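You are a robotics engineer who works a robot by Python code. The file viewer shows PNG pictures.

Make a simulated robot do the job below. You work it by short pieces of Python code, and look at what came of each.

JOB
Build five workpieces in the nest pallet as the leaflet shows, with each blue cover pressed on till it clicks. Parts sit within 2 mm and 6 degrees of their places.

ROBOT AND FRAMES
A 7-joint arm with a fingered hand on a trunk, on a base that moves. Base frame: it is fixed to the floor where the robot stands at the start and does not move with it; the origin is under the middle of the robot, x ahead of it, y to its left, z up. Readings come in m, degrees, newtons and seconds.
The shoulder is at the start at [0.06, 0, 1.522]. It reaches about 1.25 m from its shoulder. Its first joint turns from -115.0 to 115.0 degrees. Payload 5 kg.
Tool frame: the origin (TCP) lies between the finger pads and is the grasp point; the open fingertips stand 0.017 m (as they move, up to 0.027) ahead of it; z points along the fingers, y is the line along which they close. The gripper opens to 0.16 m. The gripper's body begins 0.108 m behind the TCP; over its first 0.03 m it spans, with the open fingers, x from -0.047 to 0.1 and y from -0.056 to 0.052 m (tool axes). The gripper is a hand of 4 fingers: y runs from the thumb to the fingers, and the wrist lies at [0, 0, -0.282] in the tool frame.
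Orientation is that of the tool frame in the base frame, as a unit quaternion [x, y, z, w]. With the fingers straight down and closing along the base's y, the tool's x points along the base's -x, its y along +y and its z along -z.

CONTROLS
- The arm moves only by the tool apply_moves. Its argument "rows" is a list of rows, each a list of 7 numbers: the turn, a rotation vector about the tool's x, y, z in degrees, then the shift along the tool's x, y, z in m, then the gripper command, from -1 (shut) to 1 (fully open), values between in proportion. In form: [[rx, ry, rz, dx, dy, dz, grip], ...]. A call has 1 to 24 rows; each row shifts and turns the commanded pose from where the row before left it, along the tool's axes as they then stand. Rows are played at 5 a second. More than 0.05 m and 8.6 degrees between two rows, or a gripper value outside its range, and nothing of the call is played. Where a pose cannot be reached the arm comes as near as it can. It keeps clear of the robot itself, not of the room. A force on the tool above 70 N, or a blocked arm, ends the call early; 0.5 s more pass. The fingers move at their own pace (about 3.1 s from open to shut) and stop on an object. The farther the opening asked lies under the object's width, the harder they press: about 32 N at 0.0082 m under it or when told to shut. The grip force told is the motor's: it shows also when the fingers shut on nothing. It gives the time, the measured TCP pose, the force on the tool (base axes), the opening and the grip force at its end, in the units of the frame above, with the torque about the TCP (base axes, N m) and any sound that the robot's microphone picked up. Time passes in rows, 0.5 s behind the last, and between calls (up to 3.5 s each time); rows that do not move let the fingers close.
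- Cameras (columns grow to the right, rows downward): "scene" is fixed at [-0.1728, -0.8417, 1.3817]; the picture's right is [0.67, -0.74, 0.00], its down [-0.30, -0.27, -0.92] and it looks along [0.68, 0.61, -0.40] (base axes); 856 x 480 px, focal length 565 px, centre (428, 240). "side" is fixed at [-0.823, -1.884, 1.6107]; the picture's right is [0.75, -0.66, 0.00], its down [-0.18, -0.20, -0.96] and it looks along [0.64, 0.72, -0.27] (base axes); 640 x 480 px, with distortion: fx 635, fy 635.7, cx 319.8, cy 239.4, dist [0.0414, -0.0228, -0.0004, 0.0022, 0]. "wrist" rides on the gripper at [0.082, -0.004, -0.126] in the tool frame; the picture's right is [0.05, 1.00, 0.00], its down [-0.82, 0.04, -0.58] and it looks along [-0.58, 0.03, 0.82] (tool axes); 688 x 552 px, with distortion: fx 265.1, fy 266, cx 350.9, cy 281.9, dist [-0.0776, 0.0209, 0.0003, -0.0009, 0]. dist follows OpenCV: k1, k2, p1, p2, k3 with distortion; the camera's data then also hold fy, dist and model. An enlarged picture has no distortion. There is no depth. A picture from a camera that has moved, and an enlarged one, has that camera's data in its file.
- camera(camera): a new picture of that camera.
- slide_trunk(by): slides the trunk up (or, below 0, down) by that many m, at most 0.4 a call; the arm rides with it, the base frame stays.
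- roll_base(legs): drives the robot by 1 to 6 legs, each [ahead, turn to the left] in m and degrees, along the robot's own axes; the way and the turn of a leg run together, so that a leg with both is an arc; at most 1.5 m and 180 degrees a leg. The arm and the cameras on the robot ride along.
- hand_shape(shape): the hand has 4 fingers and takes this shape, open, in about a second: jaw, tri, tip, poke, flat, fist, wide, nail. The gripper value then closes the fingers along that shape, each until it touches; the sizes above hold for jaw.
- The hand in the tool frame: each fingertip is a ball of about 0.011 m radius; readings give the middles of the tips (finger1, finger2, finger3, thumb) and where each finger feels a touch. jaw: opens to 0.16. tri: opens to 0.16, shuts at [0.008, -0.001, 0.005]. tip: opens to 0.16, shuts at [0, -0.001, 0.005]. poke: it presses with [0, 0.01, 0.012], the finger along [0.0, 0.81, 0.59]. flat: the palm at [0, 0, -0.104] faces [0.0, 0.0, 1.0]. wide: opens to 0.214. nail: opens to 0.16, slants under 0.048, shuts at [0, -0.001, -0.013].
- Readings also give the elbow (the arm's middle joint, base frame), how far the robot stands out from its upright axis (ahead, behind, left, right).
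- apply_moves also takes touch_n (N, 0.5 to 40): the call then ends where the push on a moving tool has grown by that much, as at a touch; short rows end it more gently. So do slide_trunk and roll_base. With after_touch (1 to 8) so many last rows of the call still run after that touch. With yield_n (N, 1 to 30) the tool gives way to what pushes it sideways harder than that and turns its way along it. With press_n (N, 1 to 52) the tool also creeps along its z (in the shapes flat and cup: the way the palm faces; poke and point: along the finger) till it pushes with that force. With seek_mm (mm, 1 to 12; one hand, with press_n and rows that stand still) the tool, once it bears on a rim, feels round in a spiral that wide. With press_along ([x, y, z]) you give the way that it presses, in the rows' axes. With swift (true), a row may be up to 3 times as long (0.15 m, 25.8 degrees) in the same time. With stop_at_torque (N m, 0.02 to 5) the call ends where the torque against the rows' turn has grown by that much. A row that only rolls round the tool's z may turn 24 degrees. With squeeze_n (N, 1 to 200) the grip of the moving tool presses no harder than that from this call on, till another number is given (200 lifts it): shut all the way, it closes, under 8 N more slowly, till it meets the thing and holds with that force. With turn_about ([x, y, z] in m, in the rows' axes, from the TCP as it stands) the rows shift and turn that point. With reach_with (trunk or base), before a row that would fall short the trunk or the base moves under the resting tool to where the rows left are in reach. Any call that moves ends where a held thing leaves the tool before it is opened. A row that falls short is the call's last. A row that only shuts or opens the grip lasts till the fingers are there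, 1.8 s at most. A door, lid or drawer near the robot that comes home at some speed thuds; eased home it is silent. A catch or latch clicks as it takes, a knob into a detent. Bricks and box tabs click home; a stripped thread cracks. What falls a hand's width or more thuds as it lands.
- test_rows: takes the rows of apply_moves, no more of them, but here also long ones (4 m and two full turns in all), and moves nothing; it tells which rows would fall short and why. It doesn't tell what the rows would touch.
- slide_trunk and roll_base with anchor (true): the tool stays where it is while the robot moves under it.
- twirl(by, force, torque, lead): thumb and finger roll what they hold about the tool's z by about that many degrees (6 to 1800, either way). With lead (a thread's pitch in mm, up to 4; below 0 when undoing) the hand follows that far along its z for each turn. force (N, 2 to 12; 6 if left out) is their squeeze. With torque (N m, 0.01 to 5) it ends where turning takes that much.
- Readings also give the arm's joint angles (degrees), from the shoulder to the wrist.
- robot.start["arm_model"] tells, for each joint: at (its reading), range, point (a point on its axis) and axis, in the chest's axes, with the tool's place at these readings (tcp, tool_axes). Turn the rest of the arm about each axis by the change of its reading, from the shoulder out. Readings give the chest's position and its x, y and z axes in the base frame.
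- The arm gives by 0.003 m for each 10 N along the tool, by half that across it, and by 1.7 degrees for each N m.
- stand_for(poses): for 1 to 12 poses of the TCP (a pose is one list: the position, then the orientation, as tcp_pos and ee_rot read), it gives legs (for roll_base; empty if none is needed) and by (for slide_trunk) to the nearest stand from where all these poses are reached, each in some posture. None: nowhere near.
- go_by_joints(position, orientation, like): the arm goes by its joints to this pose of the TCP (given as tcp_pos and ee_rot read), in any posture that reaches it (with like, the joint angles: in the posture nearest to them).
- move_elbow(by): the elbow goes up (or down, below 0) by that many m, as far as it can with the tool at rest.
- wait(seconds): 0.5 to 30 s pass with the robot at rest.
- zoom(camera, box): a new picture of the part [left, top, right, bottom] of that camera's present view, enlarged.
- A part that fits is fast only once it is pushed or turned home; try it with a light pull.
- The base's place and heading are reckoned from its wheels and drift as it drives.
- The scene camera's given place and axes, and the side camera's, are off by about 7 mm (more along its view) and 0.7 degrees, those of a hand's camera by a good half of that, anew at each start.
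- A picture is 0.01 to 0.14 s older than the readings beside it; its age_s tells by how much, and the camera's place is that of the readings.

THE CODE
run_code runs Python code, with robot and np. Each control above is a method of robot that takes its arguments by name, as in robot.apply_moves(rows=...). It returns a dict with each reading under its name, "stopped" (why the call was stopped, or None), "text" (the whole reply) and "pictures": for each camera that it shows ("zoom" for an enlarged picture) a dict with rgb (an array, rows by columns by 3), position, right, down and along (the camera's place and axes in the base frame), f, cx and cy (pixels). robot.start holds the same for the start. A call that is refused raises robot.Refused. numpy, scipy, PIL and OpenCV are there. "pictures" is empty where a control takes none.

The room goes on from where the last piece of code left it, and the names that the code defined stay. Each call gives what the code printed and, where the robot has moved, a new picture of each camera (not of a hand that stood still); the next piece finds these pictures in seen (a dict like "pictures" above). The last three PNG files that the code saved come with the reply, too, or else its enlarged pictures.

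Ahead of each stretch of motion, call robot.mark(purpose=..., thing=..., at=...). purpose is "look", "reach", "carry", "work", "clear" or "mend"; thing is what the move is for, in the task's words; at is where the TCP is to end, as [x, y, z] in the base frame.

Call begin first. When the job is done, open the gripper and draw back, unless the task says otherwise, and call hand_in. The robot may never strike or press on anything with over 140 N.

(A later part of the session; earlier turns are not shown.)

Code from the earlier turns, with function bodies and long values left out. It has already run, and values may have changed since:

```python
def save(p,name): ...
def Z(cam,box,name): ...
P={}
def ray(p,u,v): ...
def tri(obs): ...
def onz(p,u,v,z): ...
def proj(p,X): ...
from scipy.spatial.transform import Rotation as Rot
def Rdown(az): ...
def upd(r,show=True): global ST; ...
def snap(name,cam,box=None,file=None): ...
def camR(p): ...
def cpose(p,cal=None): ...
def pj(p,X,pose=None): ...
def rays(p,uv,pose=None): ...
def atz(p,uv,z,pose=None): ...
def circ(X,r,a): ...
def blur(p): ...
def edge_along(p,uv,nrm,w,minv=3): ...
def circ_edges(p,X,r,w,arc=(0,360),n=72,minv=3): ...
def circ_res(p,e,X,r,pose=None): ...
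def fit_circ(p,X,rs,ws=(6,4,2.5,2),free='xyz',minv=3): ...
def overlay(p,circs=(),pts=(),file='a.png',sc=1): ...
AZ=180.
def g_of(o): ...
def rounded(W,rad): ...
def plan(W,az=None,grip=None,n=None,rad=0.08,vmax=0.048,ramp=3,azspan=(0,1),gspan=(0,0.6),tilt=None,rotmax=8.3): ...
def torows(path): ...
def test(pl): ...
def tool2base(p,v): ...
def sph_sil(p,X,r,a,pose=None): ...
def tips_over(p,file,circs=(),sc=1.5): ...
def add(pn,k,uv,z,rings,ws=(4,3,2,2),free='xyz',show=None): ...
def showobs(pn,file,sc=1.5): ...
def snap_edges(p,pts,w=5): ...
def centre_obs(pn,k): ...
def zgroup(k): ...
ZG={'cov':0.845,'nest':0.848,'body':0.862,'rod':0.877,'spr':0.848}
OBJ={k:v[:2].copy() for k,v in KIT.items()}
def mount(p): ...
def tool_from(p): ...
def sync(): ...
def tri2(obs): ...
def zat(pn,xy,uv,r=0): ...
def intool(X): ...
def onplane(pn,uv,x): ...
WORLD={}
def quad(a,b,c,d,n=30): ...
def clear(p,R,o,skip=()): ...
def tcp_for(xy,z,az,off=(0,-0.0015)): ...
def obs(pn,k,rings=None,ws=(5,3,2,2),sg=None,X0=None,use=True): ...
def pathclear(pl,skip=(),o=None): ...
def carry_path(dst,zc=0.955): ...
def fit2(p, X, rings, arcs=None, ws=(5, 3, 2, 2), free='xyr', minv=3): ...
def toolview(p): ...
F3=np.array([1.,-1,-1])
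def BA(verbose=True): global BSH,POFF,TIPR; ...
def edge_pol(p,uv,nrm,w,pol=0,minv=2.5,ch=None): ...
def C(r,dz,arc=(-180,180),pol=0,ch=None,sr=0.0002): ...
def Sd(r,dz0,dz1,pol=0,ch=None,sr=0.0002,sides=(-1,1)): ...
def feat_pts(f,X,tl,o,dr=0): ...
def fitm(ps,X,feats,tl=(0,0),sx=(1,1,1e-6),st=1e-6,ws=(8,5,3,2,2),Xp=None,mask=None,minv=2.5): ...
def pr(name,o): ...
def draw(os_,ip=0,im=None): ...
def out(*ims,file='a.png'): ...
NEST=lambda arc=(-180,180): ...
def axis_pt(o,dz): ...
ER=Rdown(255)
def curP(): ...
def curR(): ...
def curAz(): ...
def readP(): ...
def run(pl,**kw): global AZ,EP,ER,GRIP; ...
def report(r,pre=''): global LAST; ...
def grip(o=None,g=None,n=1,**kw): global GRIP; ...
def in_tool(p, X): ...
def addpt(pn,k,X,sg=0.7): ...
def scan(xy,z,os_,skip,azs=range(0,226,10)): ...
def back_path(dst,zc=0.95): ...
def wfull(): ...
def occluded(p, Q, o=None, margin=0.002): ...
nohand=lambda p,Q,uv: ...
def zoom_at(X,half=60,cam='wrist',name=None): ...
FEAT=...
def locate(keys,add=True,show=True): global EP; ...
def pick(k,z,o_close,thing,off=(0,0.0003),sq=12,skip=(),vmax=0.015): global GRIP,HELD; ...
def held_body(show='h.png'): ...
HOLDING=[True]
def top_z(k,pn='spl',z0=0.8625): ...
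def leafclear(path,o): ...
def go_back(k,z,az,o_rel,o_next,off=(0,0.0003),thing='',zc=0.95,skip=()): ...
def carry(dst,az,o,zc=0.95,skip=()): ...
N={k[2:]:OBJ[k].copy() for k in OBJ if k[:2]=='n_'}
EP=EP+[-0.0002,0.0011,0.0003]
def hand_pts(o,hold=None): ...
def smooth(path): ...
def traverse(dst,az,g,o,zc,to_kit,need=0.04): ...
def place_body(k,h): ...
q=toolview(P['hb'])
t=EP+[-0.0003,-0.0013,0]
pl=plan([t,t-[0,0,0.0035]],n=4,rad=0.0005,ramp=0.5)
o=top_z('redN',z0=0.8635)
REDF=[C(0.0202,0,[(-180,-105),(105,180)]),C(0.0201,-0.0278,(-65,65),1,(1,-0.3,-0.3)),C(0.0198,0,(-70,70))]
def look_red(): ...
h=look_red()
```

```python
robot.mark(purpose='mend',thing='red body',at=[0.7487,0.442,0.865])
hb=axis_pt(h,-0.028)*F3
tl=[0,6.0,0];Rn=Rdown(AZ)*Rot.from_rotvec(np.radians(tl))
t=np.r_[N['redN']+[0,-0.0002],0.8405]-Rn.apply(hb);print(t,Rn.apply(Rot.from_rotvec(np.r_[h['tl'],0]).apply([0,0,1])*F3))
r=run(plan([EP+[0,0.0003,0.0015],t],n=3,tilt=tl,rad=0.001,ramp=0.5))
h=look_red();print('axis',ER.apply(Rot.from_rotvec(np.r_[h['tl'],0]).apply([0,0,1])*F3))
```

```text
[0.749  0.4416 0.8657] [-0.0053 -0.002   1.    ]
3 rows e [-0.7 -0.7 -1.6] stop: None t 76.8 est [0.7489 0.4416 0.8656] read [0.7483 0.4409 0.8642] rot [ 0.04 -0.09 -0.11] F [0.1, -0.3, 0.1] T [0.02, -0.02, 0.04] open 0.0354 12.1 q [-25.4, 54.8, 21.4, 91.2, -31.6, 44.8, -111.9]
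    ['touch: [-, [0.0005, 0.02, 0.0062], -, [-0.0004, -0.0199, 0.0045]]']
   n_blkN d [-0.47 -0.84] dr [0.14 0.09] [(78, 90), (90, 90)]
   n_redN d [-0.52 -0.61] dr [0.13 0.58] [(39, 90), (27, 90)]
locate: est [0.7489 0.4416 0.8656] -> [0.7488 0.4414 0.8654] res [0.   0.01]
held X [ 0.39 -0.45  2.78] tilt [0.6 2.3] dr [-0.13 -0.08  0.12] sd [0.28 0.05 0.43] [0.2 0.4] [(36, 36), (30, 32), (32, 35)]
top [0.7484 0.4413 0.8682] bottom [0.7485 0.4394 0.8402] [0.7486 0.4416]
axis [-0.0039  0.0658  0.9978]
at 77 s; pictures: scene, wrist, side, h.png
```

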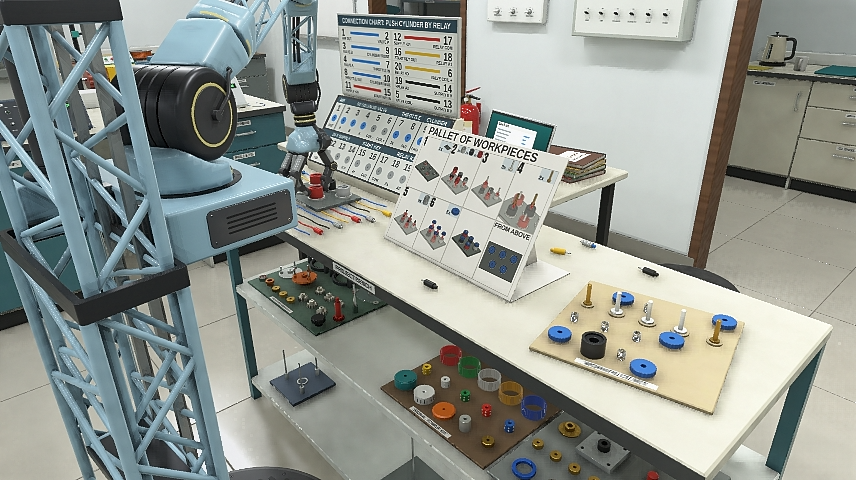

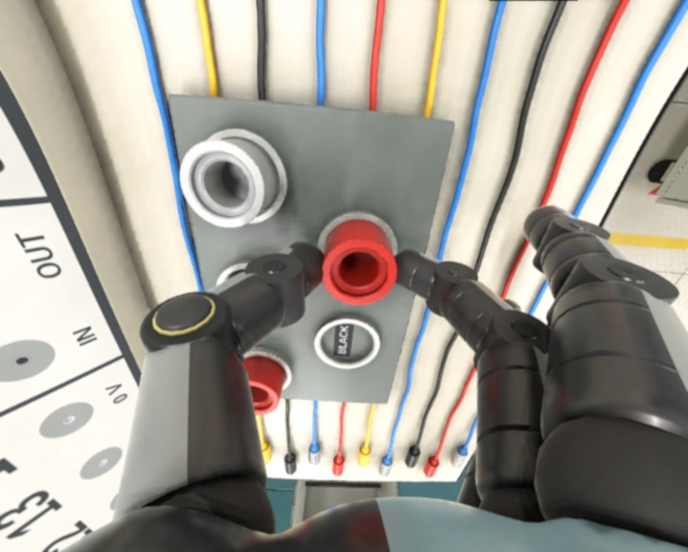

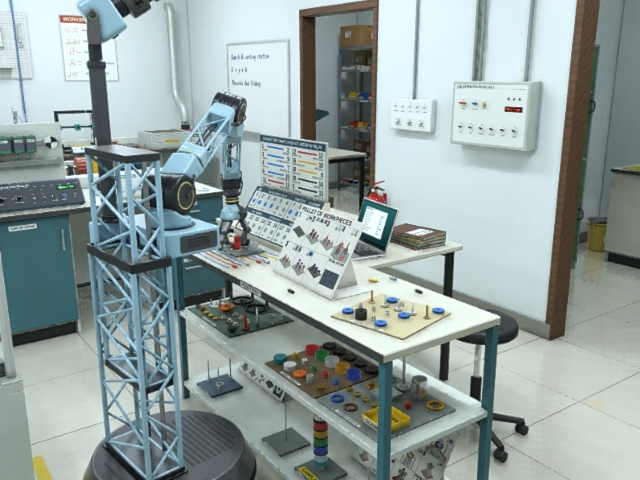

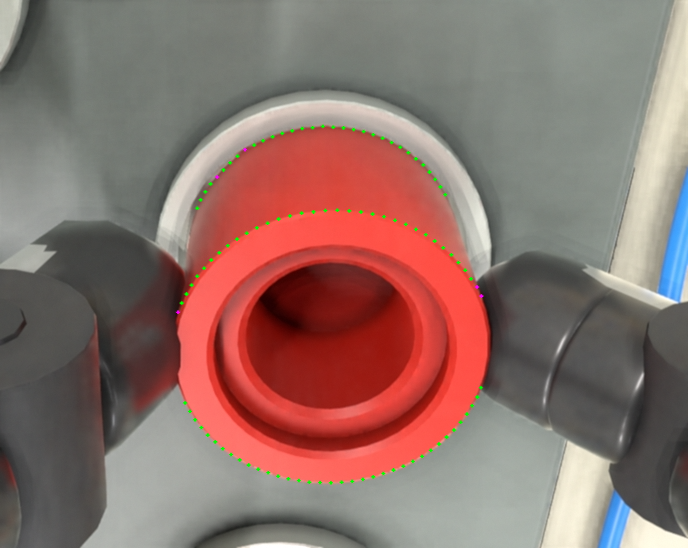

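```python
BF=[C(0.0201,0,[(-180,-105),(105,180)]),C(0.0201,-0.0278,(-65,65)),C(0.0199,0,(-70,70))]
for pn,z in [('w9a',0.0005),('w4a',0.0033)]:
    o=fitm(toolview(P[pn]),[0.0006,-0.0007,z],BF,sx=(1,1,0.0006),st=0.1,ws=(12,8,5,3,2));pr(pn,o)
hb=axis_pt(h,-0.028)*F3
tl=[0,2.2,0];Rn=Rdown(AZ)*Rot.from_rotvec(np.radians(tl))
t=np.r_[N['redN'],0.8405]-Rn.apply(hb);print(t)
r=run(plan([t],n=2,tilt=tl,ramp=0.5))
h=look_red();print('axis',ER.apply(Rot.from_rotvec(np.r_[h['tl'],0]).apply([0,0,1])*F3))
```

```text
w9a X [-0.6  -1.07  0.6 ] tilt [ 1.3 -1.5] dr [-0.07  0.07 -0.06] sd [0.28 0.07 0.43] [0.2 0.4] [(35, 36), (30, 32), (27, 35)]
w4a X [ 2.14 -0.6   3.36] tilt [0.9 0. ] dr [-0.06 -0.02  0.06] sd [0.28 0.08 0.44] [0.3 0.5] [(34, 36), (32, 32), (32, 35)]
[0.7488 0.4418 0.8657]
2 rows e [-0.4  0.3  0.3] stop: None t 77.7 est [0.7488 0.4419 0.8657] read [0.7484 0.4422 0.866 ] rot [ 0.06 -0.01  0.01] F [-0.1, -0.9, 0.6] T [0.02, 0.01, 0.03] open 0.0354 11.9 q [-23.3, 54.0, 22.7, 93.4, -31.3, 40.7, -112.7]
    ['touch: [-, [0.0002, 0.0198, 0.0059], -, [0.0007, -0.0204, 0.0044]]']
   n_blkN d [0.68 0.58] dr [0.46 0.35] [(77, 90), (90, 90)]
   n_redN d [0.46 0.03] dr [0.61 0.28] [(44, 90), (39, 90)]
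locate: est [0.7488 0.4419 0.8657] -> [0.748  0.443  0.8658] res [ 0.09  0.01 -0.06 -0.04]
held X [ 0.51 -0.42  2.95] tilt [0.4 2.4] dr [-0.13  0.02  0.12] sd [0.28 0.05 0.44] [0.2 0.4] [(36, 36), (25, 32), (33, 35)]
top [0.7476 0.4427 0.8688] bottom [0.7478 0.4428 0.8408] [0.7486 0.4416]
axis [-0.0081 -0.0032  1.    ]
at 78 s; pictures: scene, wrist, side, h.png
```

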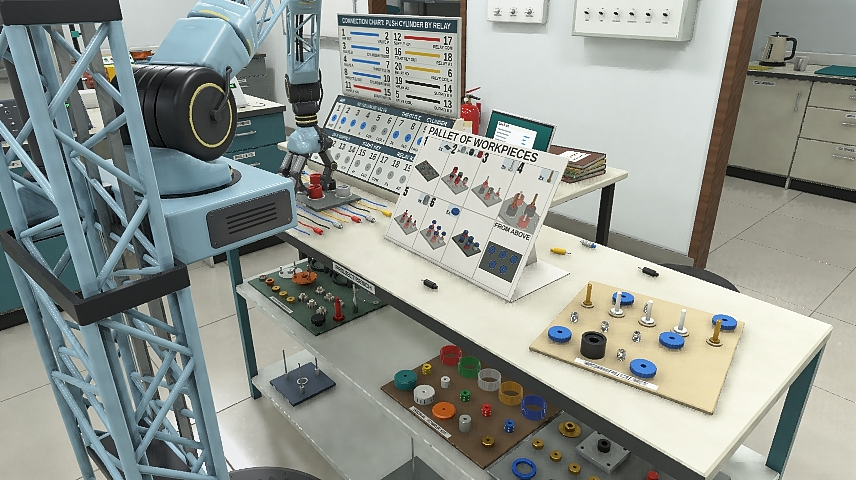

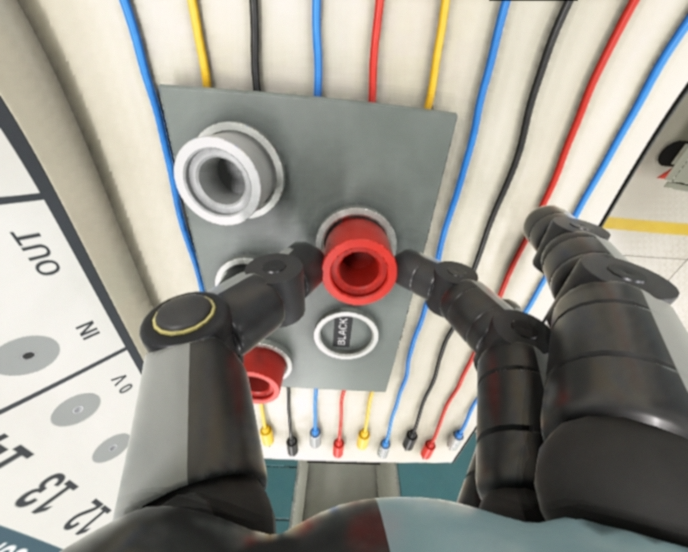

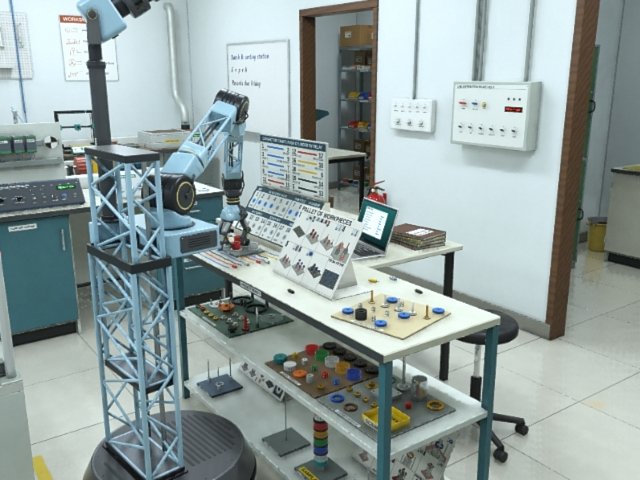

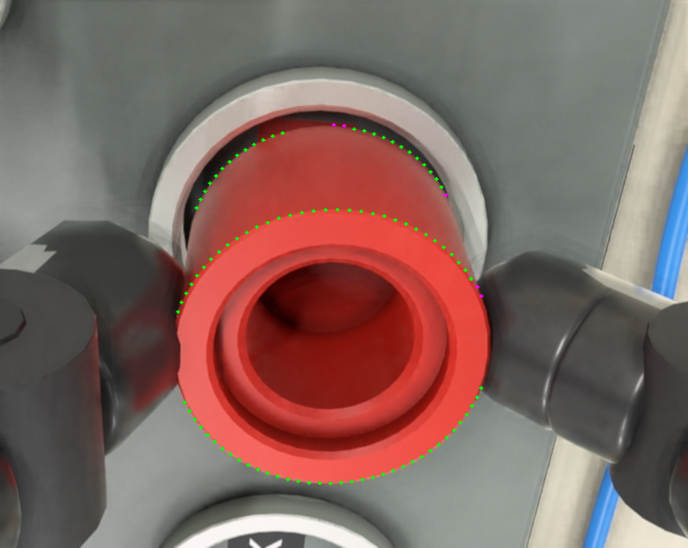

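```python
robot.mark(purpose='carry',thing='red body',at=[0.7487,0.4418,0.859])
hb=axis_pt(h,-0.028)*F3
t=np.r_[N['redN'],0.8400]-ER.apply(hb);print(t-EP)
r=run(plan([t],n=1,tilt=tl))
h=look_red()
```

```text
[ 0.0008 -0.0012 -0.0008]
1 rows e [-0.2 -1.3 -0.9] stop: None t 78.4 est [0.7488 0.4418 0.865 ] read [0.7487 0.4406 0.8642] rot [-0.04 -0.05 -0.07] F [0.3, -0.2, 0.7] T [0.01, -0.01, 0.01] open 0.0354 11.8 q [-23.1, 54.0, 22.7, 93.5, -31.3, 40.6, -112.8]
    ['touch: [-, [0.0006, 0.0197, 0.0062], -, [-0.0002, -0.0198, 0.0031]]']
   n_blkN d [ 0.81 -1.71] dr [0.11 0.06] [(77, 90), (90, 90)]
   n_redN d [ 0.5  -1.73] dr [-0.27  0.22] [(25, 90), (24, 90)]
locate: est [0.7488 0.4418 0.865 ] -> [0.7486 0.4416 0.8648] res [0.01 0.01]
held X [ 0.44 -0.45  2.84] tilt [0.8 2.2] dr [-0.12 -0.05  0.11] sd [0.28 0.05 0.43] [0.2 0.4] [(36, 36), (30, 32), (33, 35)]
top [0.7481 0.4413 0.8677] bottom [0.7485 0.4413 0.8397] [0.7486 0.4416]
at 78 s; pictures: scene, wrist, side, h.png
```

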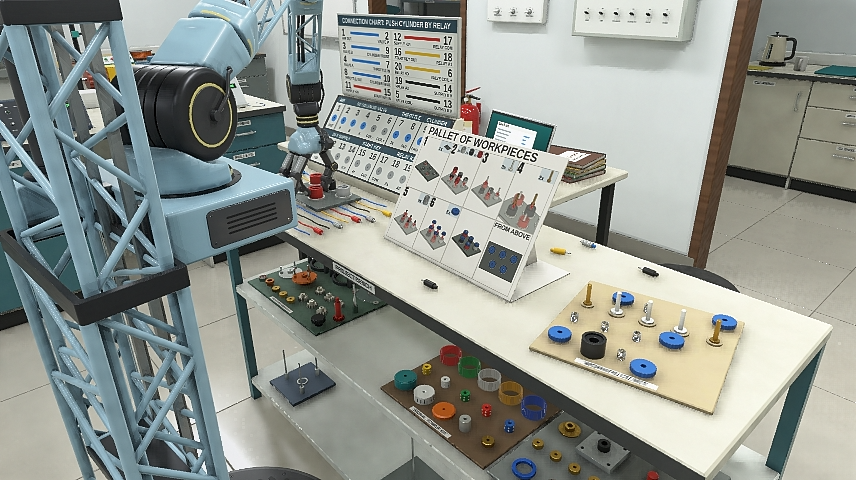

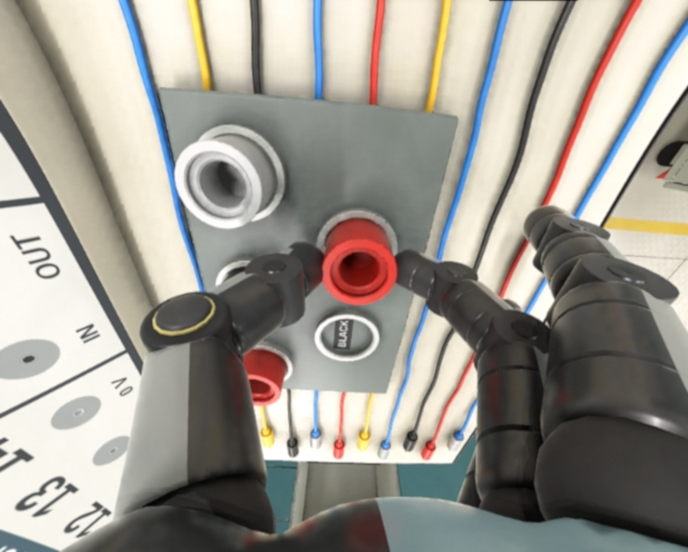

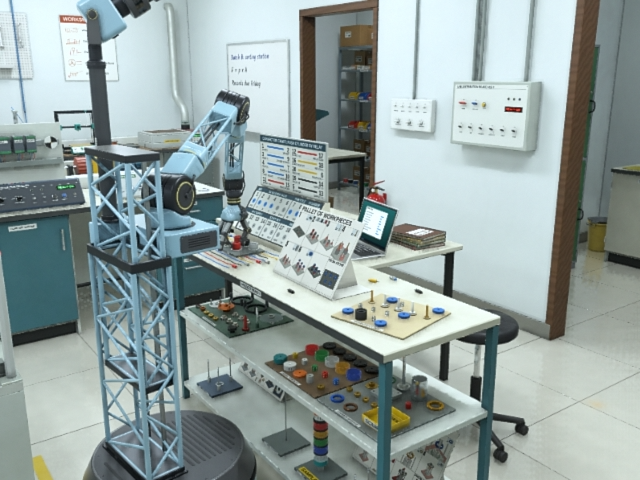

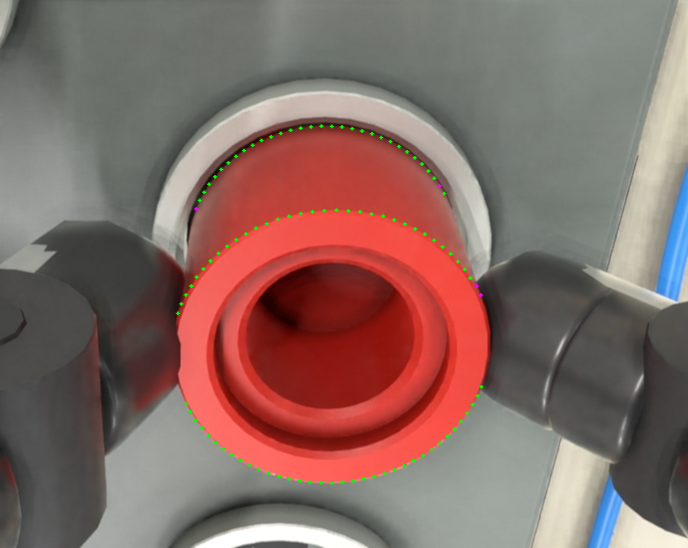

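```python
r=run(plan([EP+[0.0001,0.0001,-0.0060]],n=4,tilt=tl,ramp=1),touch_n=5)
snap('spl','scene',[280,150,400,230]);o=top_z('redN',z0=0.8635);h=look_red()
```

```text
4 rows e [ 0.7 -0.   1.2] stop: None t 79.5 est [0.7487 0.4417 0.8589] read [0.7493 0.4417 0.86  ] rot [-0.11 -0.12 -0.08] F [-1.2, -0.8, 2.5] T [-0.01, 0.03, 0.0] open 0.0354 11.7 q [-23.2, 54.5, 22.6, 93.3, -31.4, 40.4, -112.8]
    ['touch: [-, [0.0004, 0.0195, 0.0063], -, [0.0, -0.0201, 0.0035]]']
redN X [748.9  441.4  863.01] tilt [-0.4  0.4] dr [ 0.09 -0.1   0.04] sd [0.2  0.25 0.13] [0.5 0.5] [(29, 40), (87, 90), (14, 28)]
   n_blkN d [0.   1.12] dr [0.27 0.19] [(74, 90), (90, 90)]
   n_redN d [-0.  1.] dr [0.28 0.72] [(38, 90), (26, 90)]
locate: est [0.7487 0.4417 0.8589] -> [0.7495 0.4421 0.8594] res [-0.02 -0.02]
held X [-0.46 -0.74  1.83] tilt [0.4 4.1] dr [-0.22 -0.29  0.04] sd [0.29 0.07 0.44] [0.3 0.4] [(30, 36), (23, 32), (28, 35)]
top [0.7488 0.4427 0.8612] bottom [0.7491 0.4436 0.8332] [0.7486 0.4416]
at 80 s; pictures: scene, wrist, side, h.png
```

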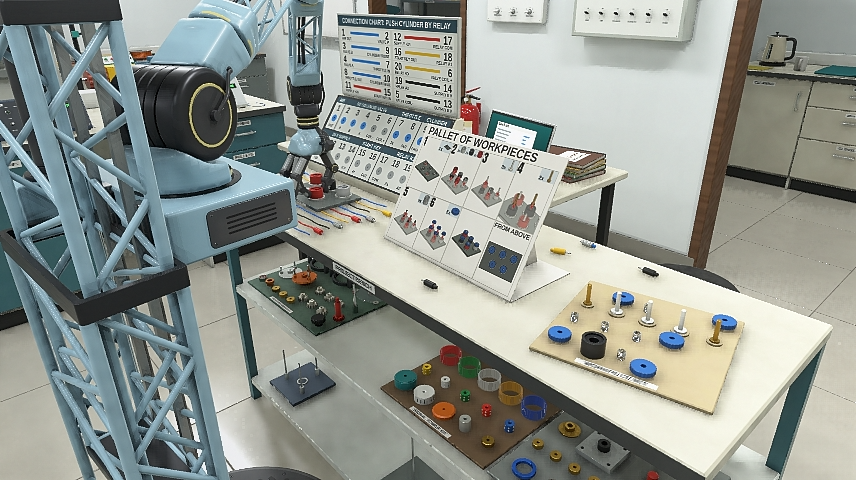

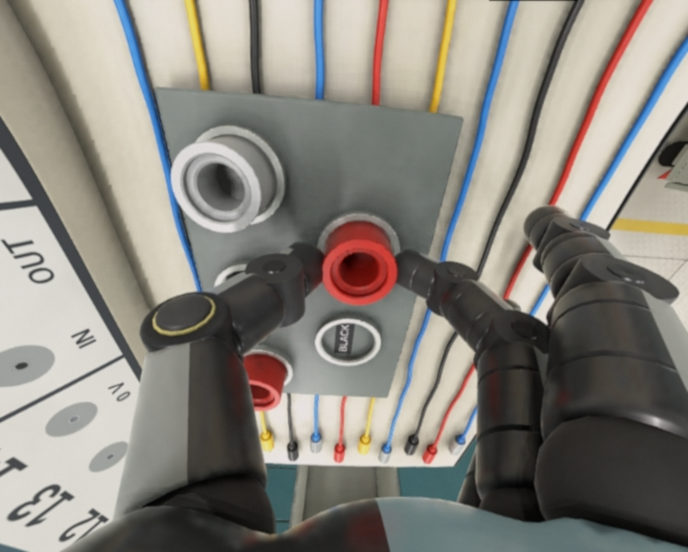

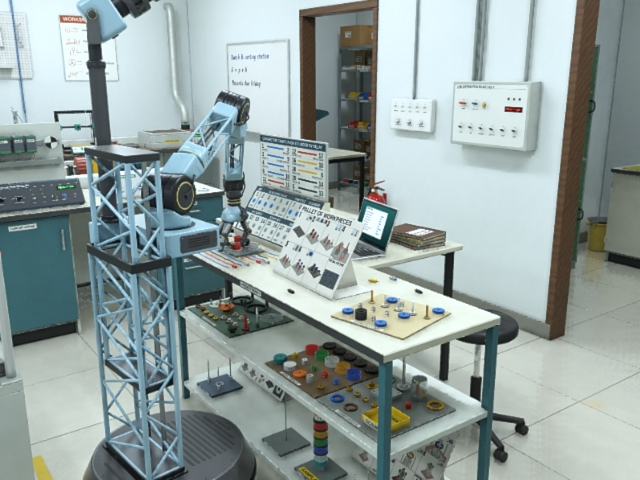

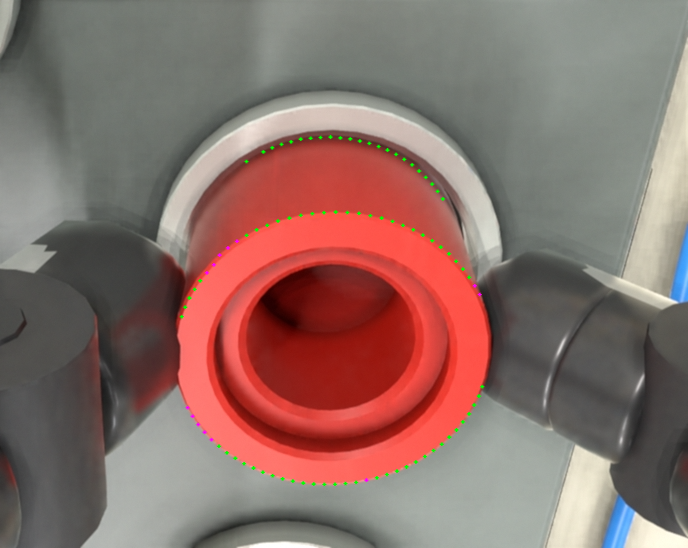

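```python
EP[2]-=0.0005
r=go_back('blk1',0.888,135,0.054,0.054,thing='black body',skip=['B_redN'])
locate(['cov1','cov2','cov3','cov4','cov5','blk1']);
```

```text
grip stop: None t 81.2 est [0.7495 0.4421 0.8589] read [0.7492 0.4411 0.8589] rot [-0.1  -0.11 -0.07] F [-0.4, 0.1, -0.4] T [0.01, -0.03, -0.01] open 0.0542 0.0 q [-23.2, 54.6, 22.5, 93.3, -31.5, 40.3, -112.8]
    ['mean force: [-0.27, -0.07, 1.13]']
    tips [[0.0302, 0.1223, -0.0141], [-0.0004, 0.0391, 0.0062], [-0.0292, 0.1237, -0.0144], [-0.0004, -0.0396, 0.0046]]
path 1.1 via [0.66, 0.13] [0.53, -0.31] (0.35, 0.85) fixture clearance 0.0453
clearance (np.float64(7.9), 'ring_redN')
24 rows swift e [ 2.4 -2.1 -1.7] stop: None t 86.4 est [ 0.5867 -0.5158  0.8864] read [ 0.5868 -0.5159  0.8863] rot [-0.14  0.25  0.18] F [0.6, 0.5, -0.2] T [0.05, 0.02, 0.02] open 0.0542 0.1 q [51.1, 44.9, -2.1, 105.2, 3.1, 30.3, -100.1]
   cov1 d [ 0.12 -0.23] dr [0.25] [(36, 45)]
   cov3 d [ 0.47 -1.14] dr [0.12] [(45, 45)]
   cov5 d [ 0.98 -1.6 ] dr [0.03] [(45, 45)]
   blk1 d [ 0.24 -0.47] dr [0.26 0.41 0.33] [(46, 50), (28, 30), (35, 35)]
locate: est [ 0.5867 -0.5158  0.8864] -> [ 0.5863 -0.5152  0.8857] res [ 0.07  0.1  -0.08 -0.09 -0.14 -0.31  0.18  0.19]
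at 86 s; pictures: scene, wrist, side, loc.png
```

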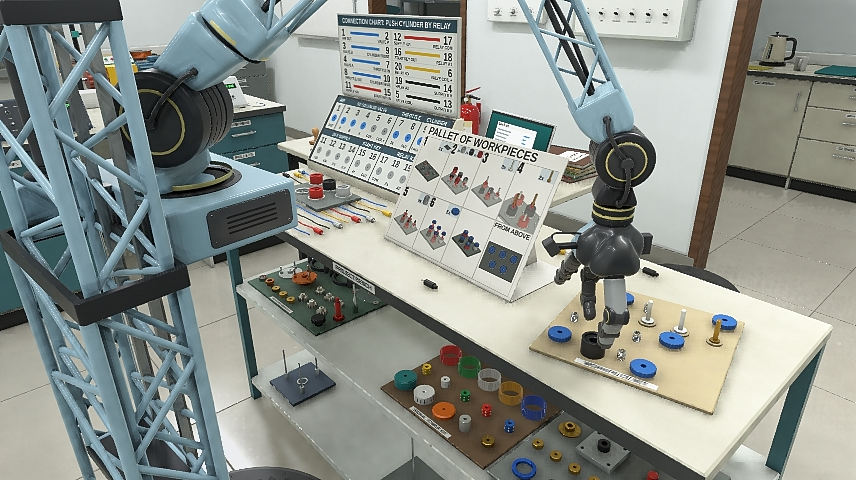

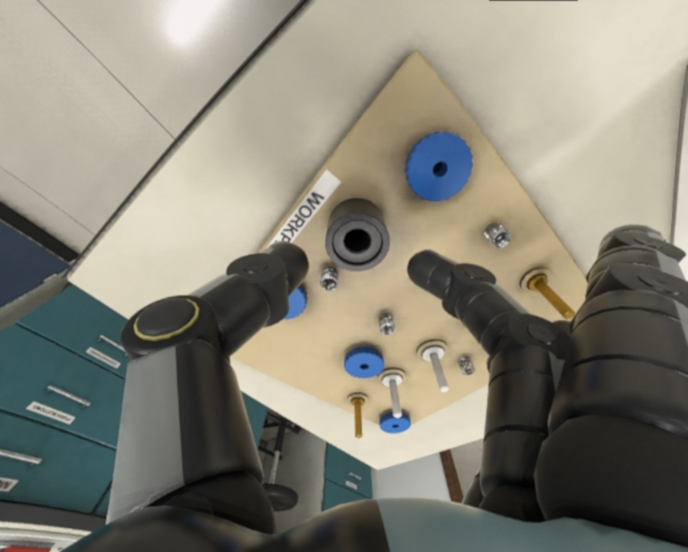

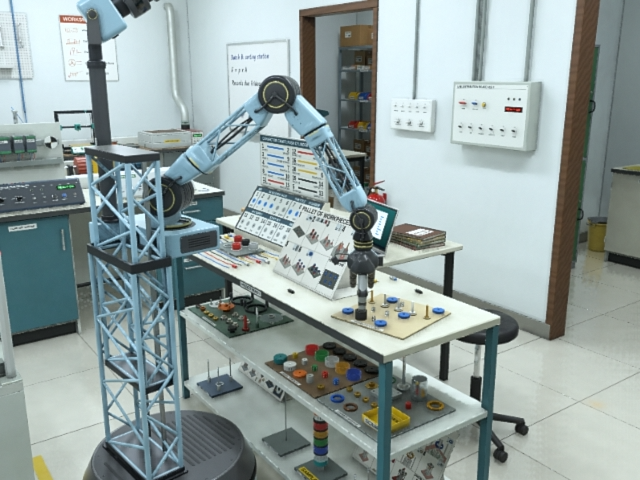

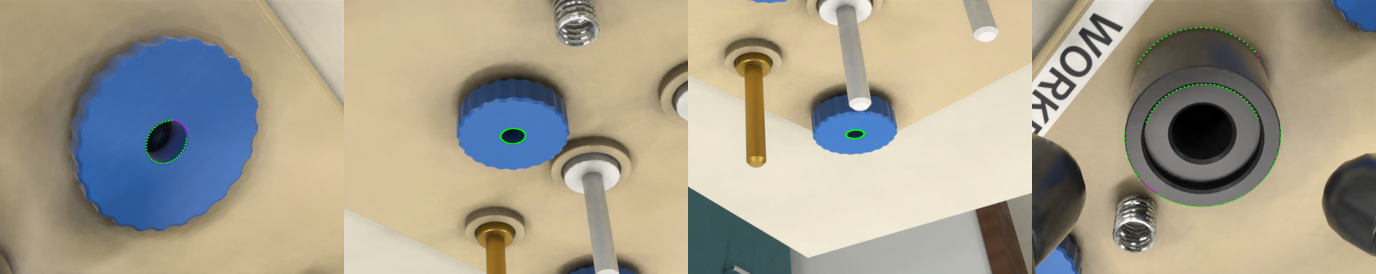

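```python
for k in ['br1','w2','w3','br2']: zoom_at(np.r_[OBJ[k],0.852],58,name='v135_'+k)
for k in ['sp1','sp3','sp4','sp5']: zoom_at(np.r_[OBJ[k],0.837],55,name='v135_'+k)
HOLDING[0]=True
r=pick('blk1',0.8555,0.030,'black body',off=(0.0002,0.0003))
locate(['cov1','cov3','cov4','cov5'],show=False)
HZ=ZG['body']-EP[2];print('top above tcp',HZ)
def held_body(show='h.png'):
    snap('hb','wrist',[292,190,432,320]);q=toolview(P['hb'])
    h=fitm(q,[0,-0.0005,HZ],[C(0.0201,0,[(-180,-105),(105,180)]),C(0.0201,-0.0278,(-65,65)),C(0.0199,0,(-70,70))],sx=(1,1,0.0004),st=0.05,ws=(14,9,5,3,2));pr('held',h)
    out(draw(h),file=show);return h
h0=held_body()
r=carry(tcp_for(N['blkN'],0.871,205),205,0.036)
wfull();h=held_body();snap('ov','wrist',[150,40,560,420],'a.png')
```

```text
clearance (np.float64(14.7), 'cov1')
6 rows e [-0.2  0.5  0.4] stop: None t 89.1 est [ 0.5845 -0.5138  0.8556] read [ 0.5843 -0.5134  0.8559] rot [-0.11  0.16  0.11] F [-0.2, -0.3, 0.5] T [0.01, 0.01, 0.01] open 0.0367 12.0 q [51.4, 47.5, -1.7, 105.3, 3.0, 27.5, -100.1]
    ['mean force: [0.07, 0.09, 0.01]', 'touch: [-, [0.0001, 0.0207, 0.0053], -, [-0.0013, -0.0195, 0.0039]]']
    tips [[0.0301, 0.1104, -0.0031], [-0.0001, 0.0275, 0.0059], [-0.0299, 0.1065, -0.0006], [-0.0002, -0.03, 0.0045]]
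   cov1 d [1.06 0.09] dr [0.2] [(41, 45)]
   cov3 d [ 1.72 -0.9 ] dr [0.1] [(45, 45)]
   cov5 d [ 2.45 -1.51] dr [-0.02] [(33, 45)]
locate: est [ 0.5845 -0.5138  0.8556] -> [ 0.5833 -0.5131  0.8552] res [ 0.1   0.03  0.01  0.09 -0.07 -0.18]
top above tcp 0.0023297519097025265
held X [-1.49 -0.57  2.46] tilt [0.7 0.1] dr [ 0.08  0.15 -0.19] sd [0.23 0.07 0.34] [0.3 0.4] [(33, 36), (25, 32), (21, 35)]
path 1.184 via [0.56, -0.38] [0.66, 0.13] (0.15, 0.65) fixture clearance 0.0411
clearance (np.float64(10.9), 'ring_blkN')
24 rows swift e [-0.6  0.5 -0.7] stop: None t 94.5 est [0.7569 0.519  0.8703] read [0.7569 0.519  0.8703] rot [ 0.03 -0.14  0.07] F [0.3, -0.4, -0.7] T [-0.03, 0.01, 0.0] open 0.0365 12.3 q [-35.9, 55.4, 10.4, 84.5, -13.1, 41.2, -63.3]
    ['touch: [-, [-0.0009, 0.0205, 0.0057], -, [-0.0011, -0.0202, 0.0039]]']
    tips [[0.0303, 0.0972, 0.0044], [-0.0001, 0.0275, 0.0059], [-0.0294, 0.1037, 0.0019], [-0.0002, -0.03, 0.0045]]
held X [-1.81 -1.41  1.69] tilt [ 0.6 -6.3] dr [-0.38 -0.42  0.04] sd [0.24 0.09 0.35] [0.3 0.4] [(7, 36), (8, 32), (10, 35)]
at 95 s; pictures: scene, wrist, side, h.png, a.png
```

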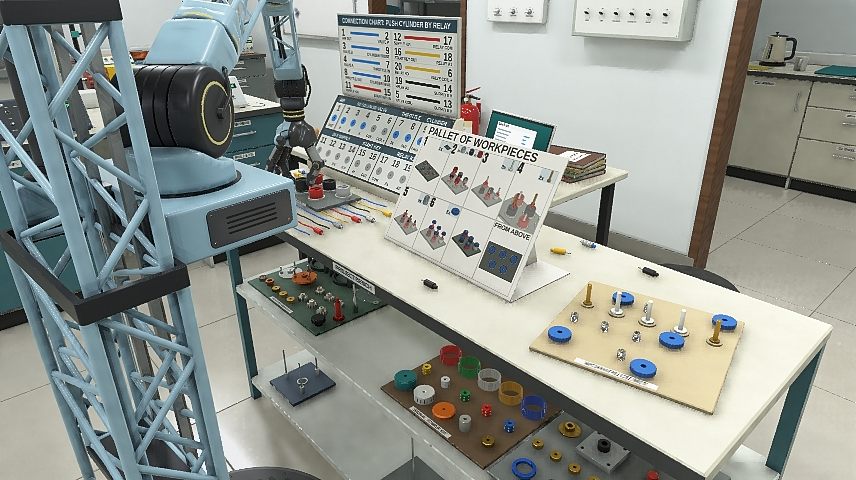

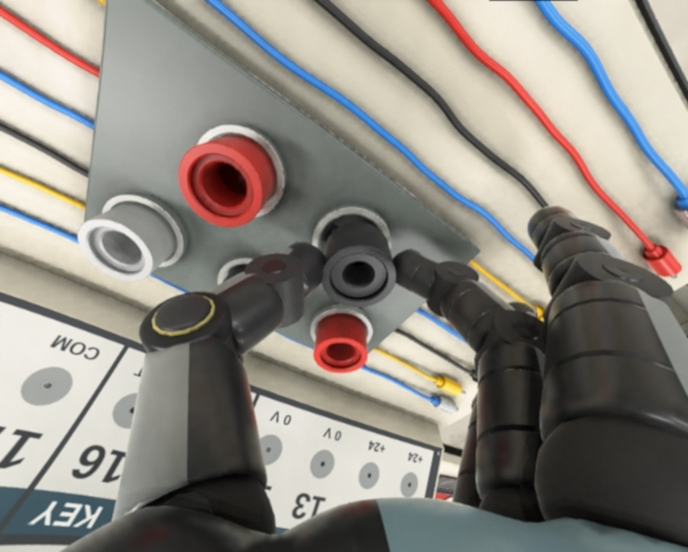

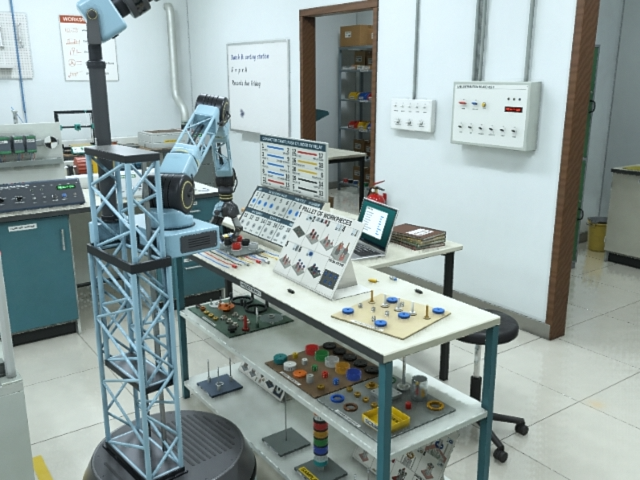

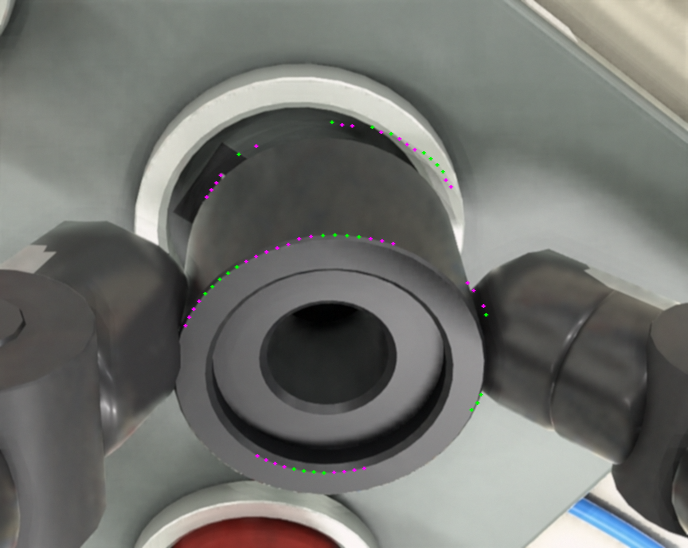

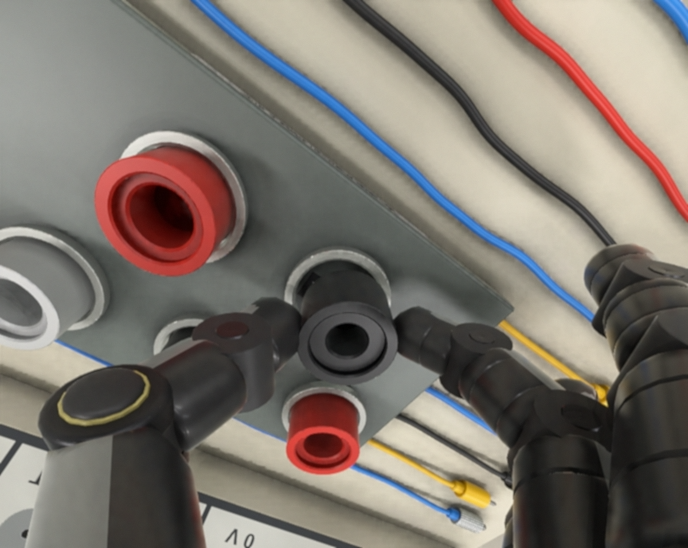

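```python
def multi(ps,Xs,feats,**kw):
    os_=[fitm(ps,X,feats,**kw) for X in Xs];return max(os_,key=lambda o:sum(a for a,b in o['n']))
def held_body(show='h.png',X0=None):
    snap('hb','wrist',[292,190,432,320]);q=toolview(P['hb'])
    h=multi(q,[[x,-0.0004,HZ] for x in ([-0.004,-0.003,-0.002,-0.001,0,0.001] if X0 is None else [X0])],[C(0.0201,0,[(-180,-105),(105,180)]),C(0.0201,-0.0278,(-65,65)),C(0.0199,0,(-70,70))],sx=(1,1,0.0004),st=0.05,ws=(6,4,3,2),minv=1.5);pr('held',h)
    out(draw(h),file=show);return h
h=held_body()
# landmarks on the pallet: outer foot of each ring is hidden in part, so use ring tops (near arc) and body tops
for k in N: OBJ['B_'+k]=N[k].copy()
ZG['B']=0.8625
FEAT['B']=[C(0.0201,0,(80,280)),C(0.0199,0,(-70,70))]
FEAT['nest']=[C(0.0248,0,(-75,75),1,sr=0.0002),C(0.02025,-0.0012,(-60,60),-1,sr=0.0002)]
locate(['n_blkN','n_redN','n_redF','n_sil'],add=False)
for k in ['redN','redF','sil']:
    pn=zoom_at(np.r_[N[k],0.855],75);p=P[pn];sh=tool_from(p)[0]-EP
    o=fitm(p,np.r_[N[k],0.8625]+sh,FEAT['B'],sx=(0.0004,0.0004,0.003),mask=nohand);o['X']=o['X']-sh;pr(k,o)
print('bottom',EP+ER.apply(axis_pt(h,-0.028)*F3),N['blkN'])
```

```text
held X [-2.85 -0.4   2.44] tilt [ 0.7 -1.3] dr [ 0.05  0.12 -0.18] sd [0.23 0.05 0.33] [0.2 0.3] [(32, 36), (26, 32), (33, 35)]
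   n_blkN d [1.1 0.4] dr [ 0.21 -0.06] [(35, 37), (29, 30)]
   n_redN d [0.76 0.66] dr [-0.02  0.49] [(32, 37), (16, 30)]
   n_redF d [0.93 0.1 ] dr [ 0.18 -0.06] [(37, 37), (25, 30)]
   n_sil d [1.04 0.66] dr [ 0.16 -0.01] [(36, 37), (20, 30)]
locate: est [0.7569 0.519  0.8703] -> [0.7559 0.5197 0.8709] res [ 0.06  0.01 -0.3   0.11  0.04 -0.23  0.11  0.01]
redN X [748.7  441.52 863.73] tilt [-0. -0.] dr [-0.14  0.09] sd [0.26 0.17 0.56] [0. 0.] [(50, 50), (34, 35)]
redF X [830.69 546.34 863.45] tilt [ 0. -0.] dr [-0.16  0.09] sd [0.34 0.17 0.32] [0. 0.] [(50, 50), (35, 35)]
sil X [811.39 395.08 863.9 ] tilt [-0. -0.] dr [-0.26  0.22] sd [0.31 0.22 0.33] [0. 0.] [(30, 50), (34, 35)]
bottom [0.7579 0.5207 0.8453] [0.7581 0.5172]
at 95 s; pictures: h.png, loc.png
```

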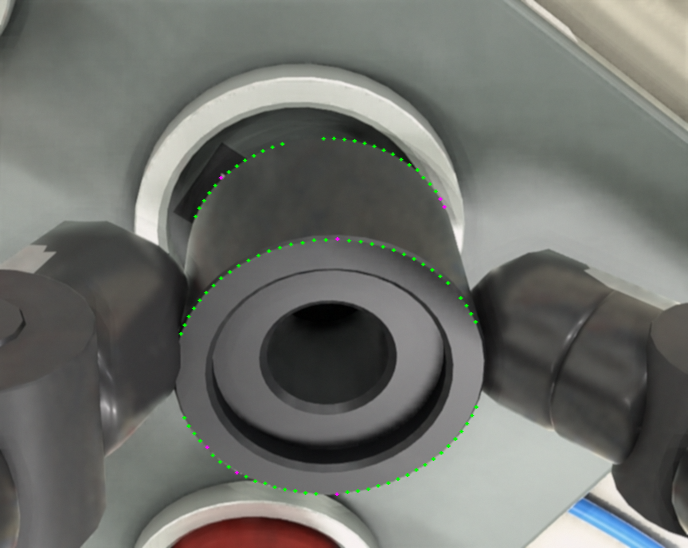

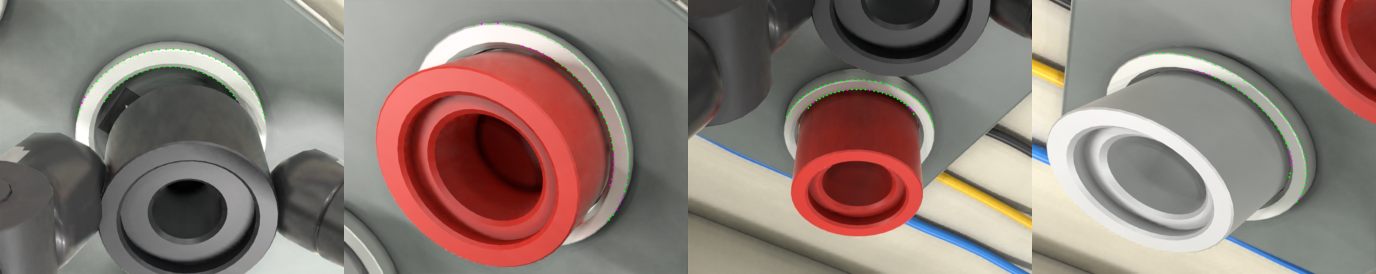

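```python
hb=axis_pt(h,-0.028)*F3
t=np.r_[N['blkN'],0.8408]-ER.apply(hb);print(t-EP)
r=run(plan([t],n=2,ramp=0.5))
locate(['n_blkN','n_redN','n_redF','n_sil'],add=False,show=False);h=held_body()
print('bottom',EP+ER.apply(axis_pt(h,-0.028)*F3),N['blkN'])
```

```text
[ 0.0002 -0.0036 -0.0045]
2 rows e [ 1.3 -0.8  0.1] stop: None t 95.2 est [0.7562 0.5161 0.8664] read [0.7574 0.5154 0.8664] rot [-0.06 -0.08  0.06] F [0.6, 0.4, -0.9] T [-0.02, 0.01, 0.0] open 0.0365 11.9 q [-35.6, 55.5, 10.3, 84.8, -13.2, 40.7, -63.5]
    ['touch: [-, [-0.001, 0.0201, 0.0059], -, [-0.001, -0.0201, 0.0036]]']
   n_blkN d [1.01 0.27] dr [ 0.21 -0.07] [(36, 37), (30, 30)]
   n_redN d [0.89 0.45] dr [ 0.19 -0.27] [(36, 37), (12, 30)]
   n_redF d [ 0.69 -0.09] dr [ 0.17 -0.09] [(37, 37), (24, 30)]
   n_sil d [0.72 0.78] dr [ 0.12 -0.03] [(36, 37), (20, 30)]
locate: est [0.7562 0.5161 0.8664] -> [0.7566 0.5158 0.8673] res [ 0.05  0.11 -0.12 -0.05  0.05 -0.12 -0.01  0.07]
held X [-2.89 -0.4   2.44] tilt [ 0.8 -1.1] dr [ 0.02  0.17 -0.17] sd [0.23 0.05 0.33] [0.2 0.3] [(32, 36), (28, 32), (35, 35)]
bottom [0.7587 0.5168 0.8417] [0.7581 0.5172]
at 95 s; pictures: scene, wrist, side, h.png
```

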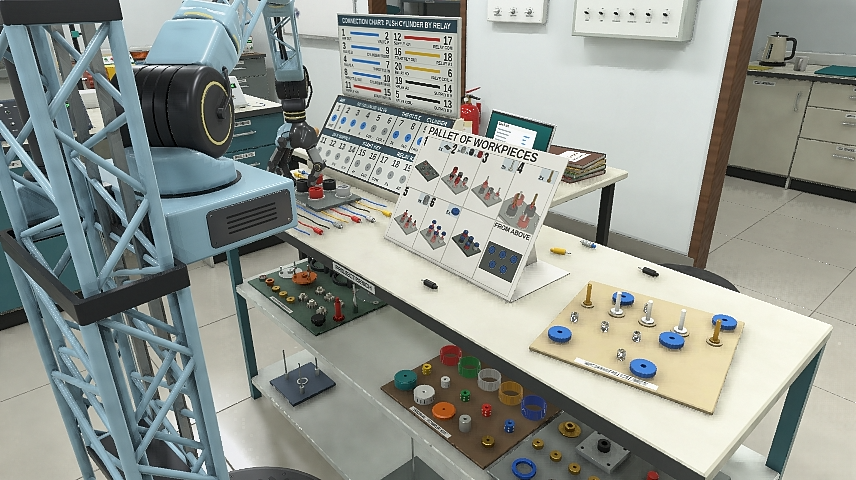

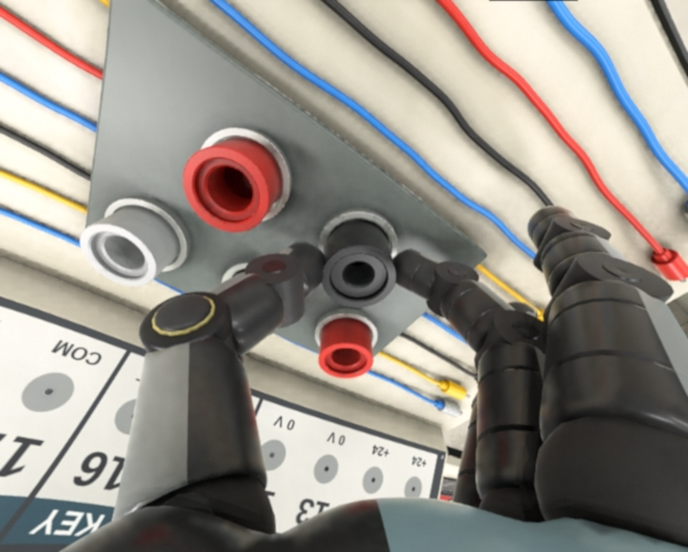

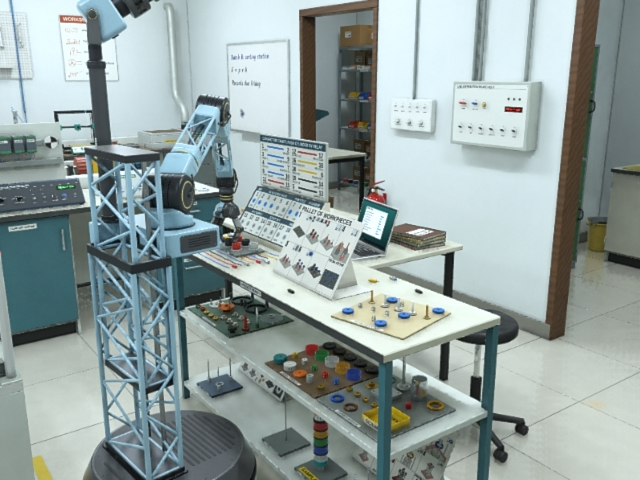

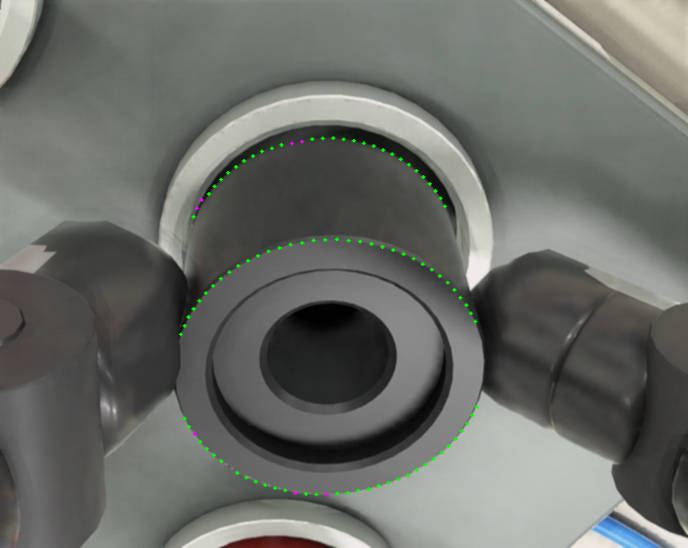

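```python
t=EP+[-0.0007,0.0003,0]
r=run(plan([t-[0,0,0.0015],t-[0,0,0.0080]],n=5,ramp=1,rad=0.001),touch_n=5)
snap('pl','wrist',[272,170,452,330]);snap('spl','scene',[280,150,400,230]);snap('dpl','side',[205,215,275,268]);out(P['pl']['rgb'],P['dpl']['rgb'])
locate(['n_blkN','n_redN','n_redF','n_sil'],add=False,show=False);print('top',EP[2]+HZ)
WORLD['B_blkN']=(N['blkN'],0.02,0.8636)
```

```text
5 rows e [ 1.1 -1.8  0.7] stop: None t 96.5 est [0.756  0.5159 0.8593] read [0.757  0.5142 0.86  ] rot [-0.07 -0.09 -0.09] F [-2.0, 1.8, 1.4] T [-0.03, 0.02, 0.0] open 0.0361 11.8 q [-35.6, 56.0, 10.3, 84.9, -13.3, 40.2, -63.4]
    ['touch: [-, [-0.0011, 0.02, 0.006], -, [-0.0014, -0.0192, 0.004]]']
   n_blkN d [ 0.42 -1.08] dr [-0.03  0.41] [(32, 37), (19, 30)]
   n_redN d [ 0.45 -0.56] dr [-0.04  0.49] [(32, 37), (17, 30)]
   n_redF d [ 0.14 -1.24] dr [ 0.16 -0.11] [(37, 37), (20, 30)]
   n_sil d [ 0.49 -0.13] dr [ 0.11 -0.06] [(36, 37), (20, 30)]
locate: est [0.756  0.5159 0.8593] -> [0.7563 0.5151 0.8609] res [-0.11 -0.07 -0.13  0.01  0.04 -0.05  0.28  0.16]
top 0.8631923622254359
at 97 s; pictures: scene, wrist, side, a.png
```

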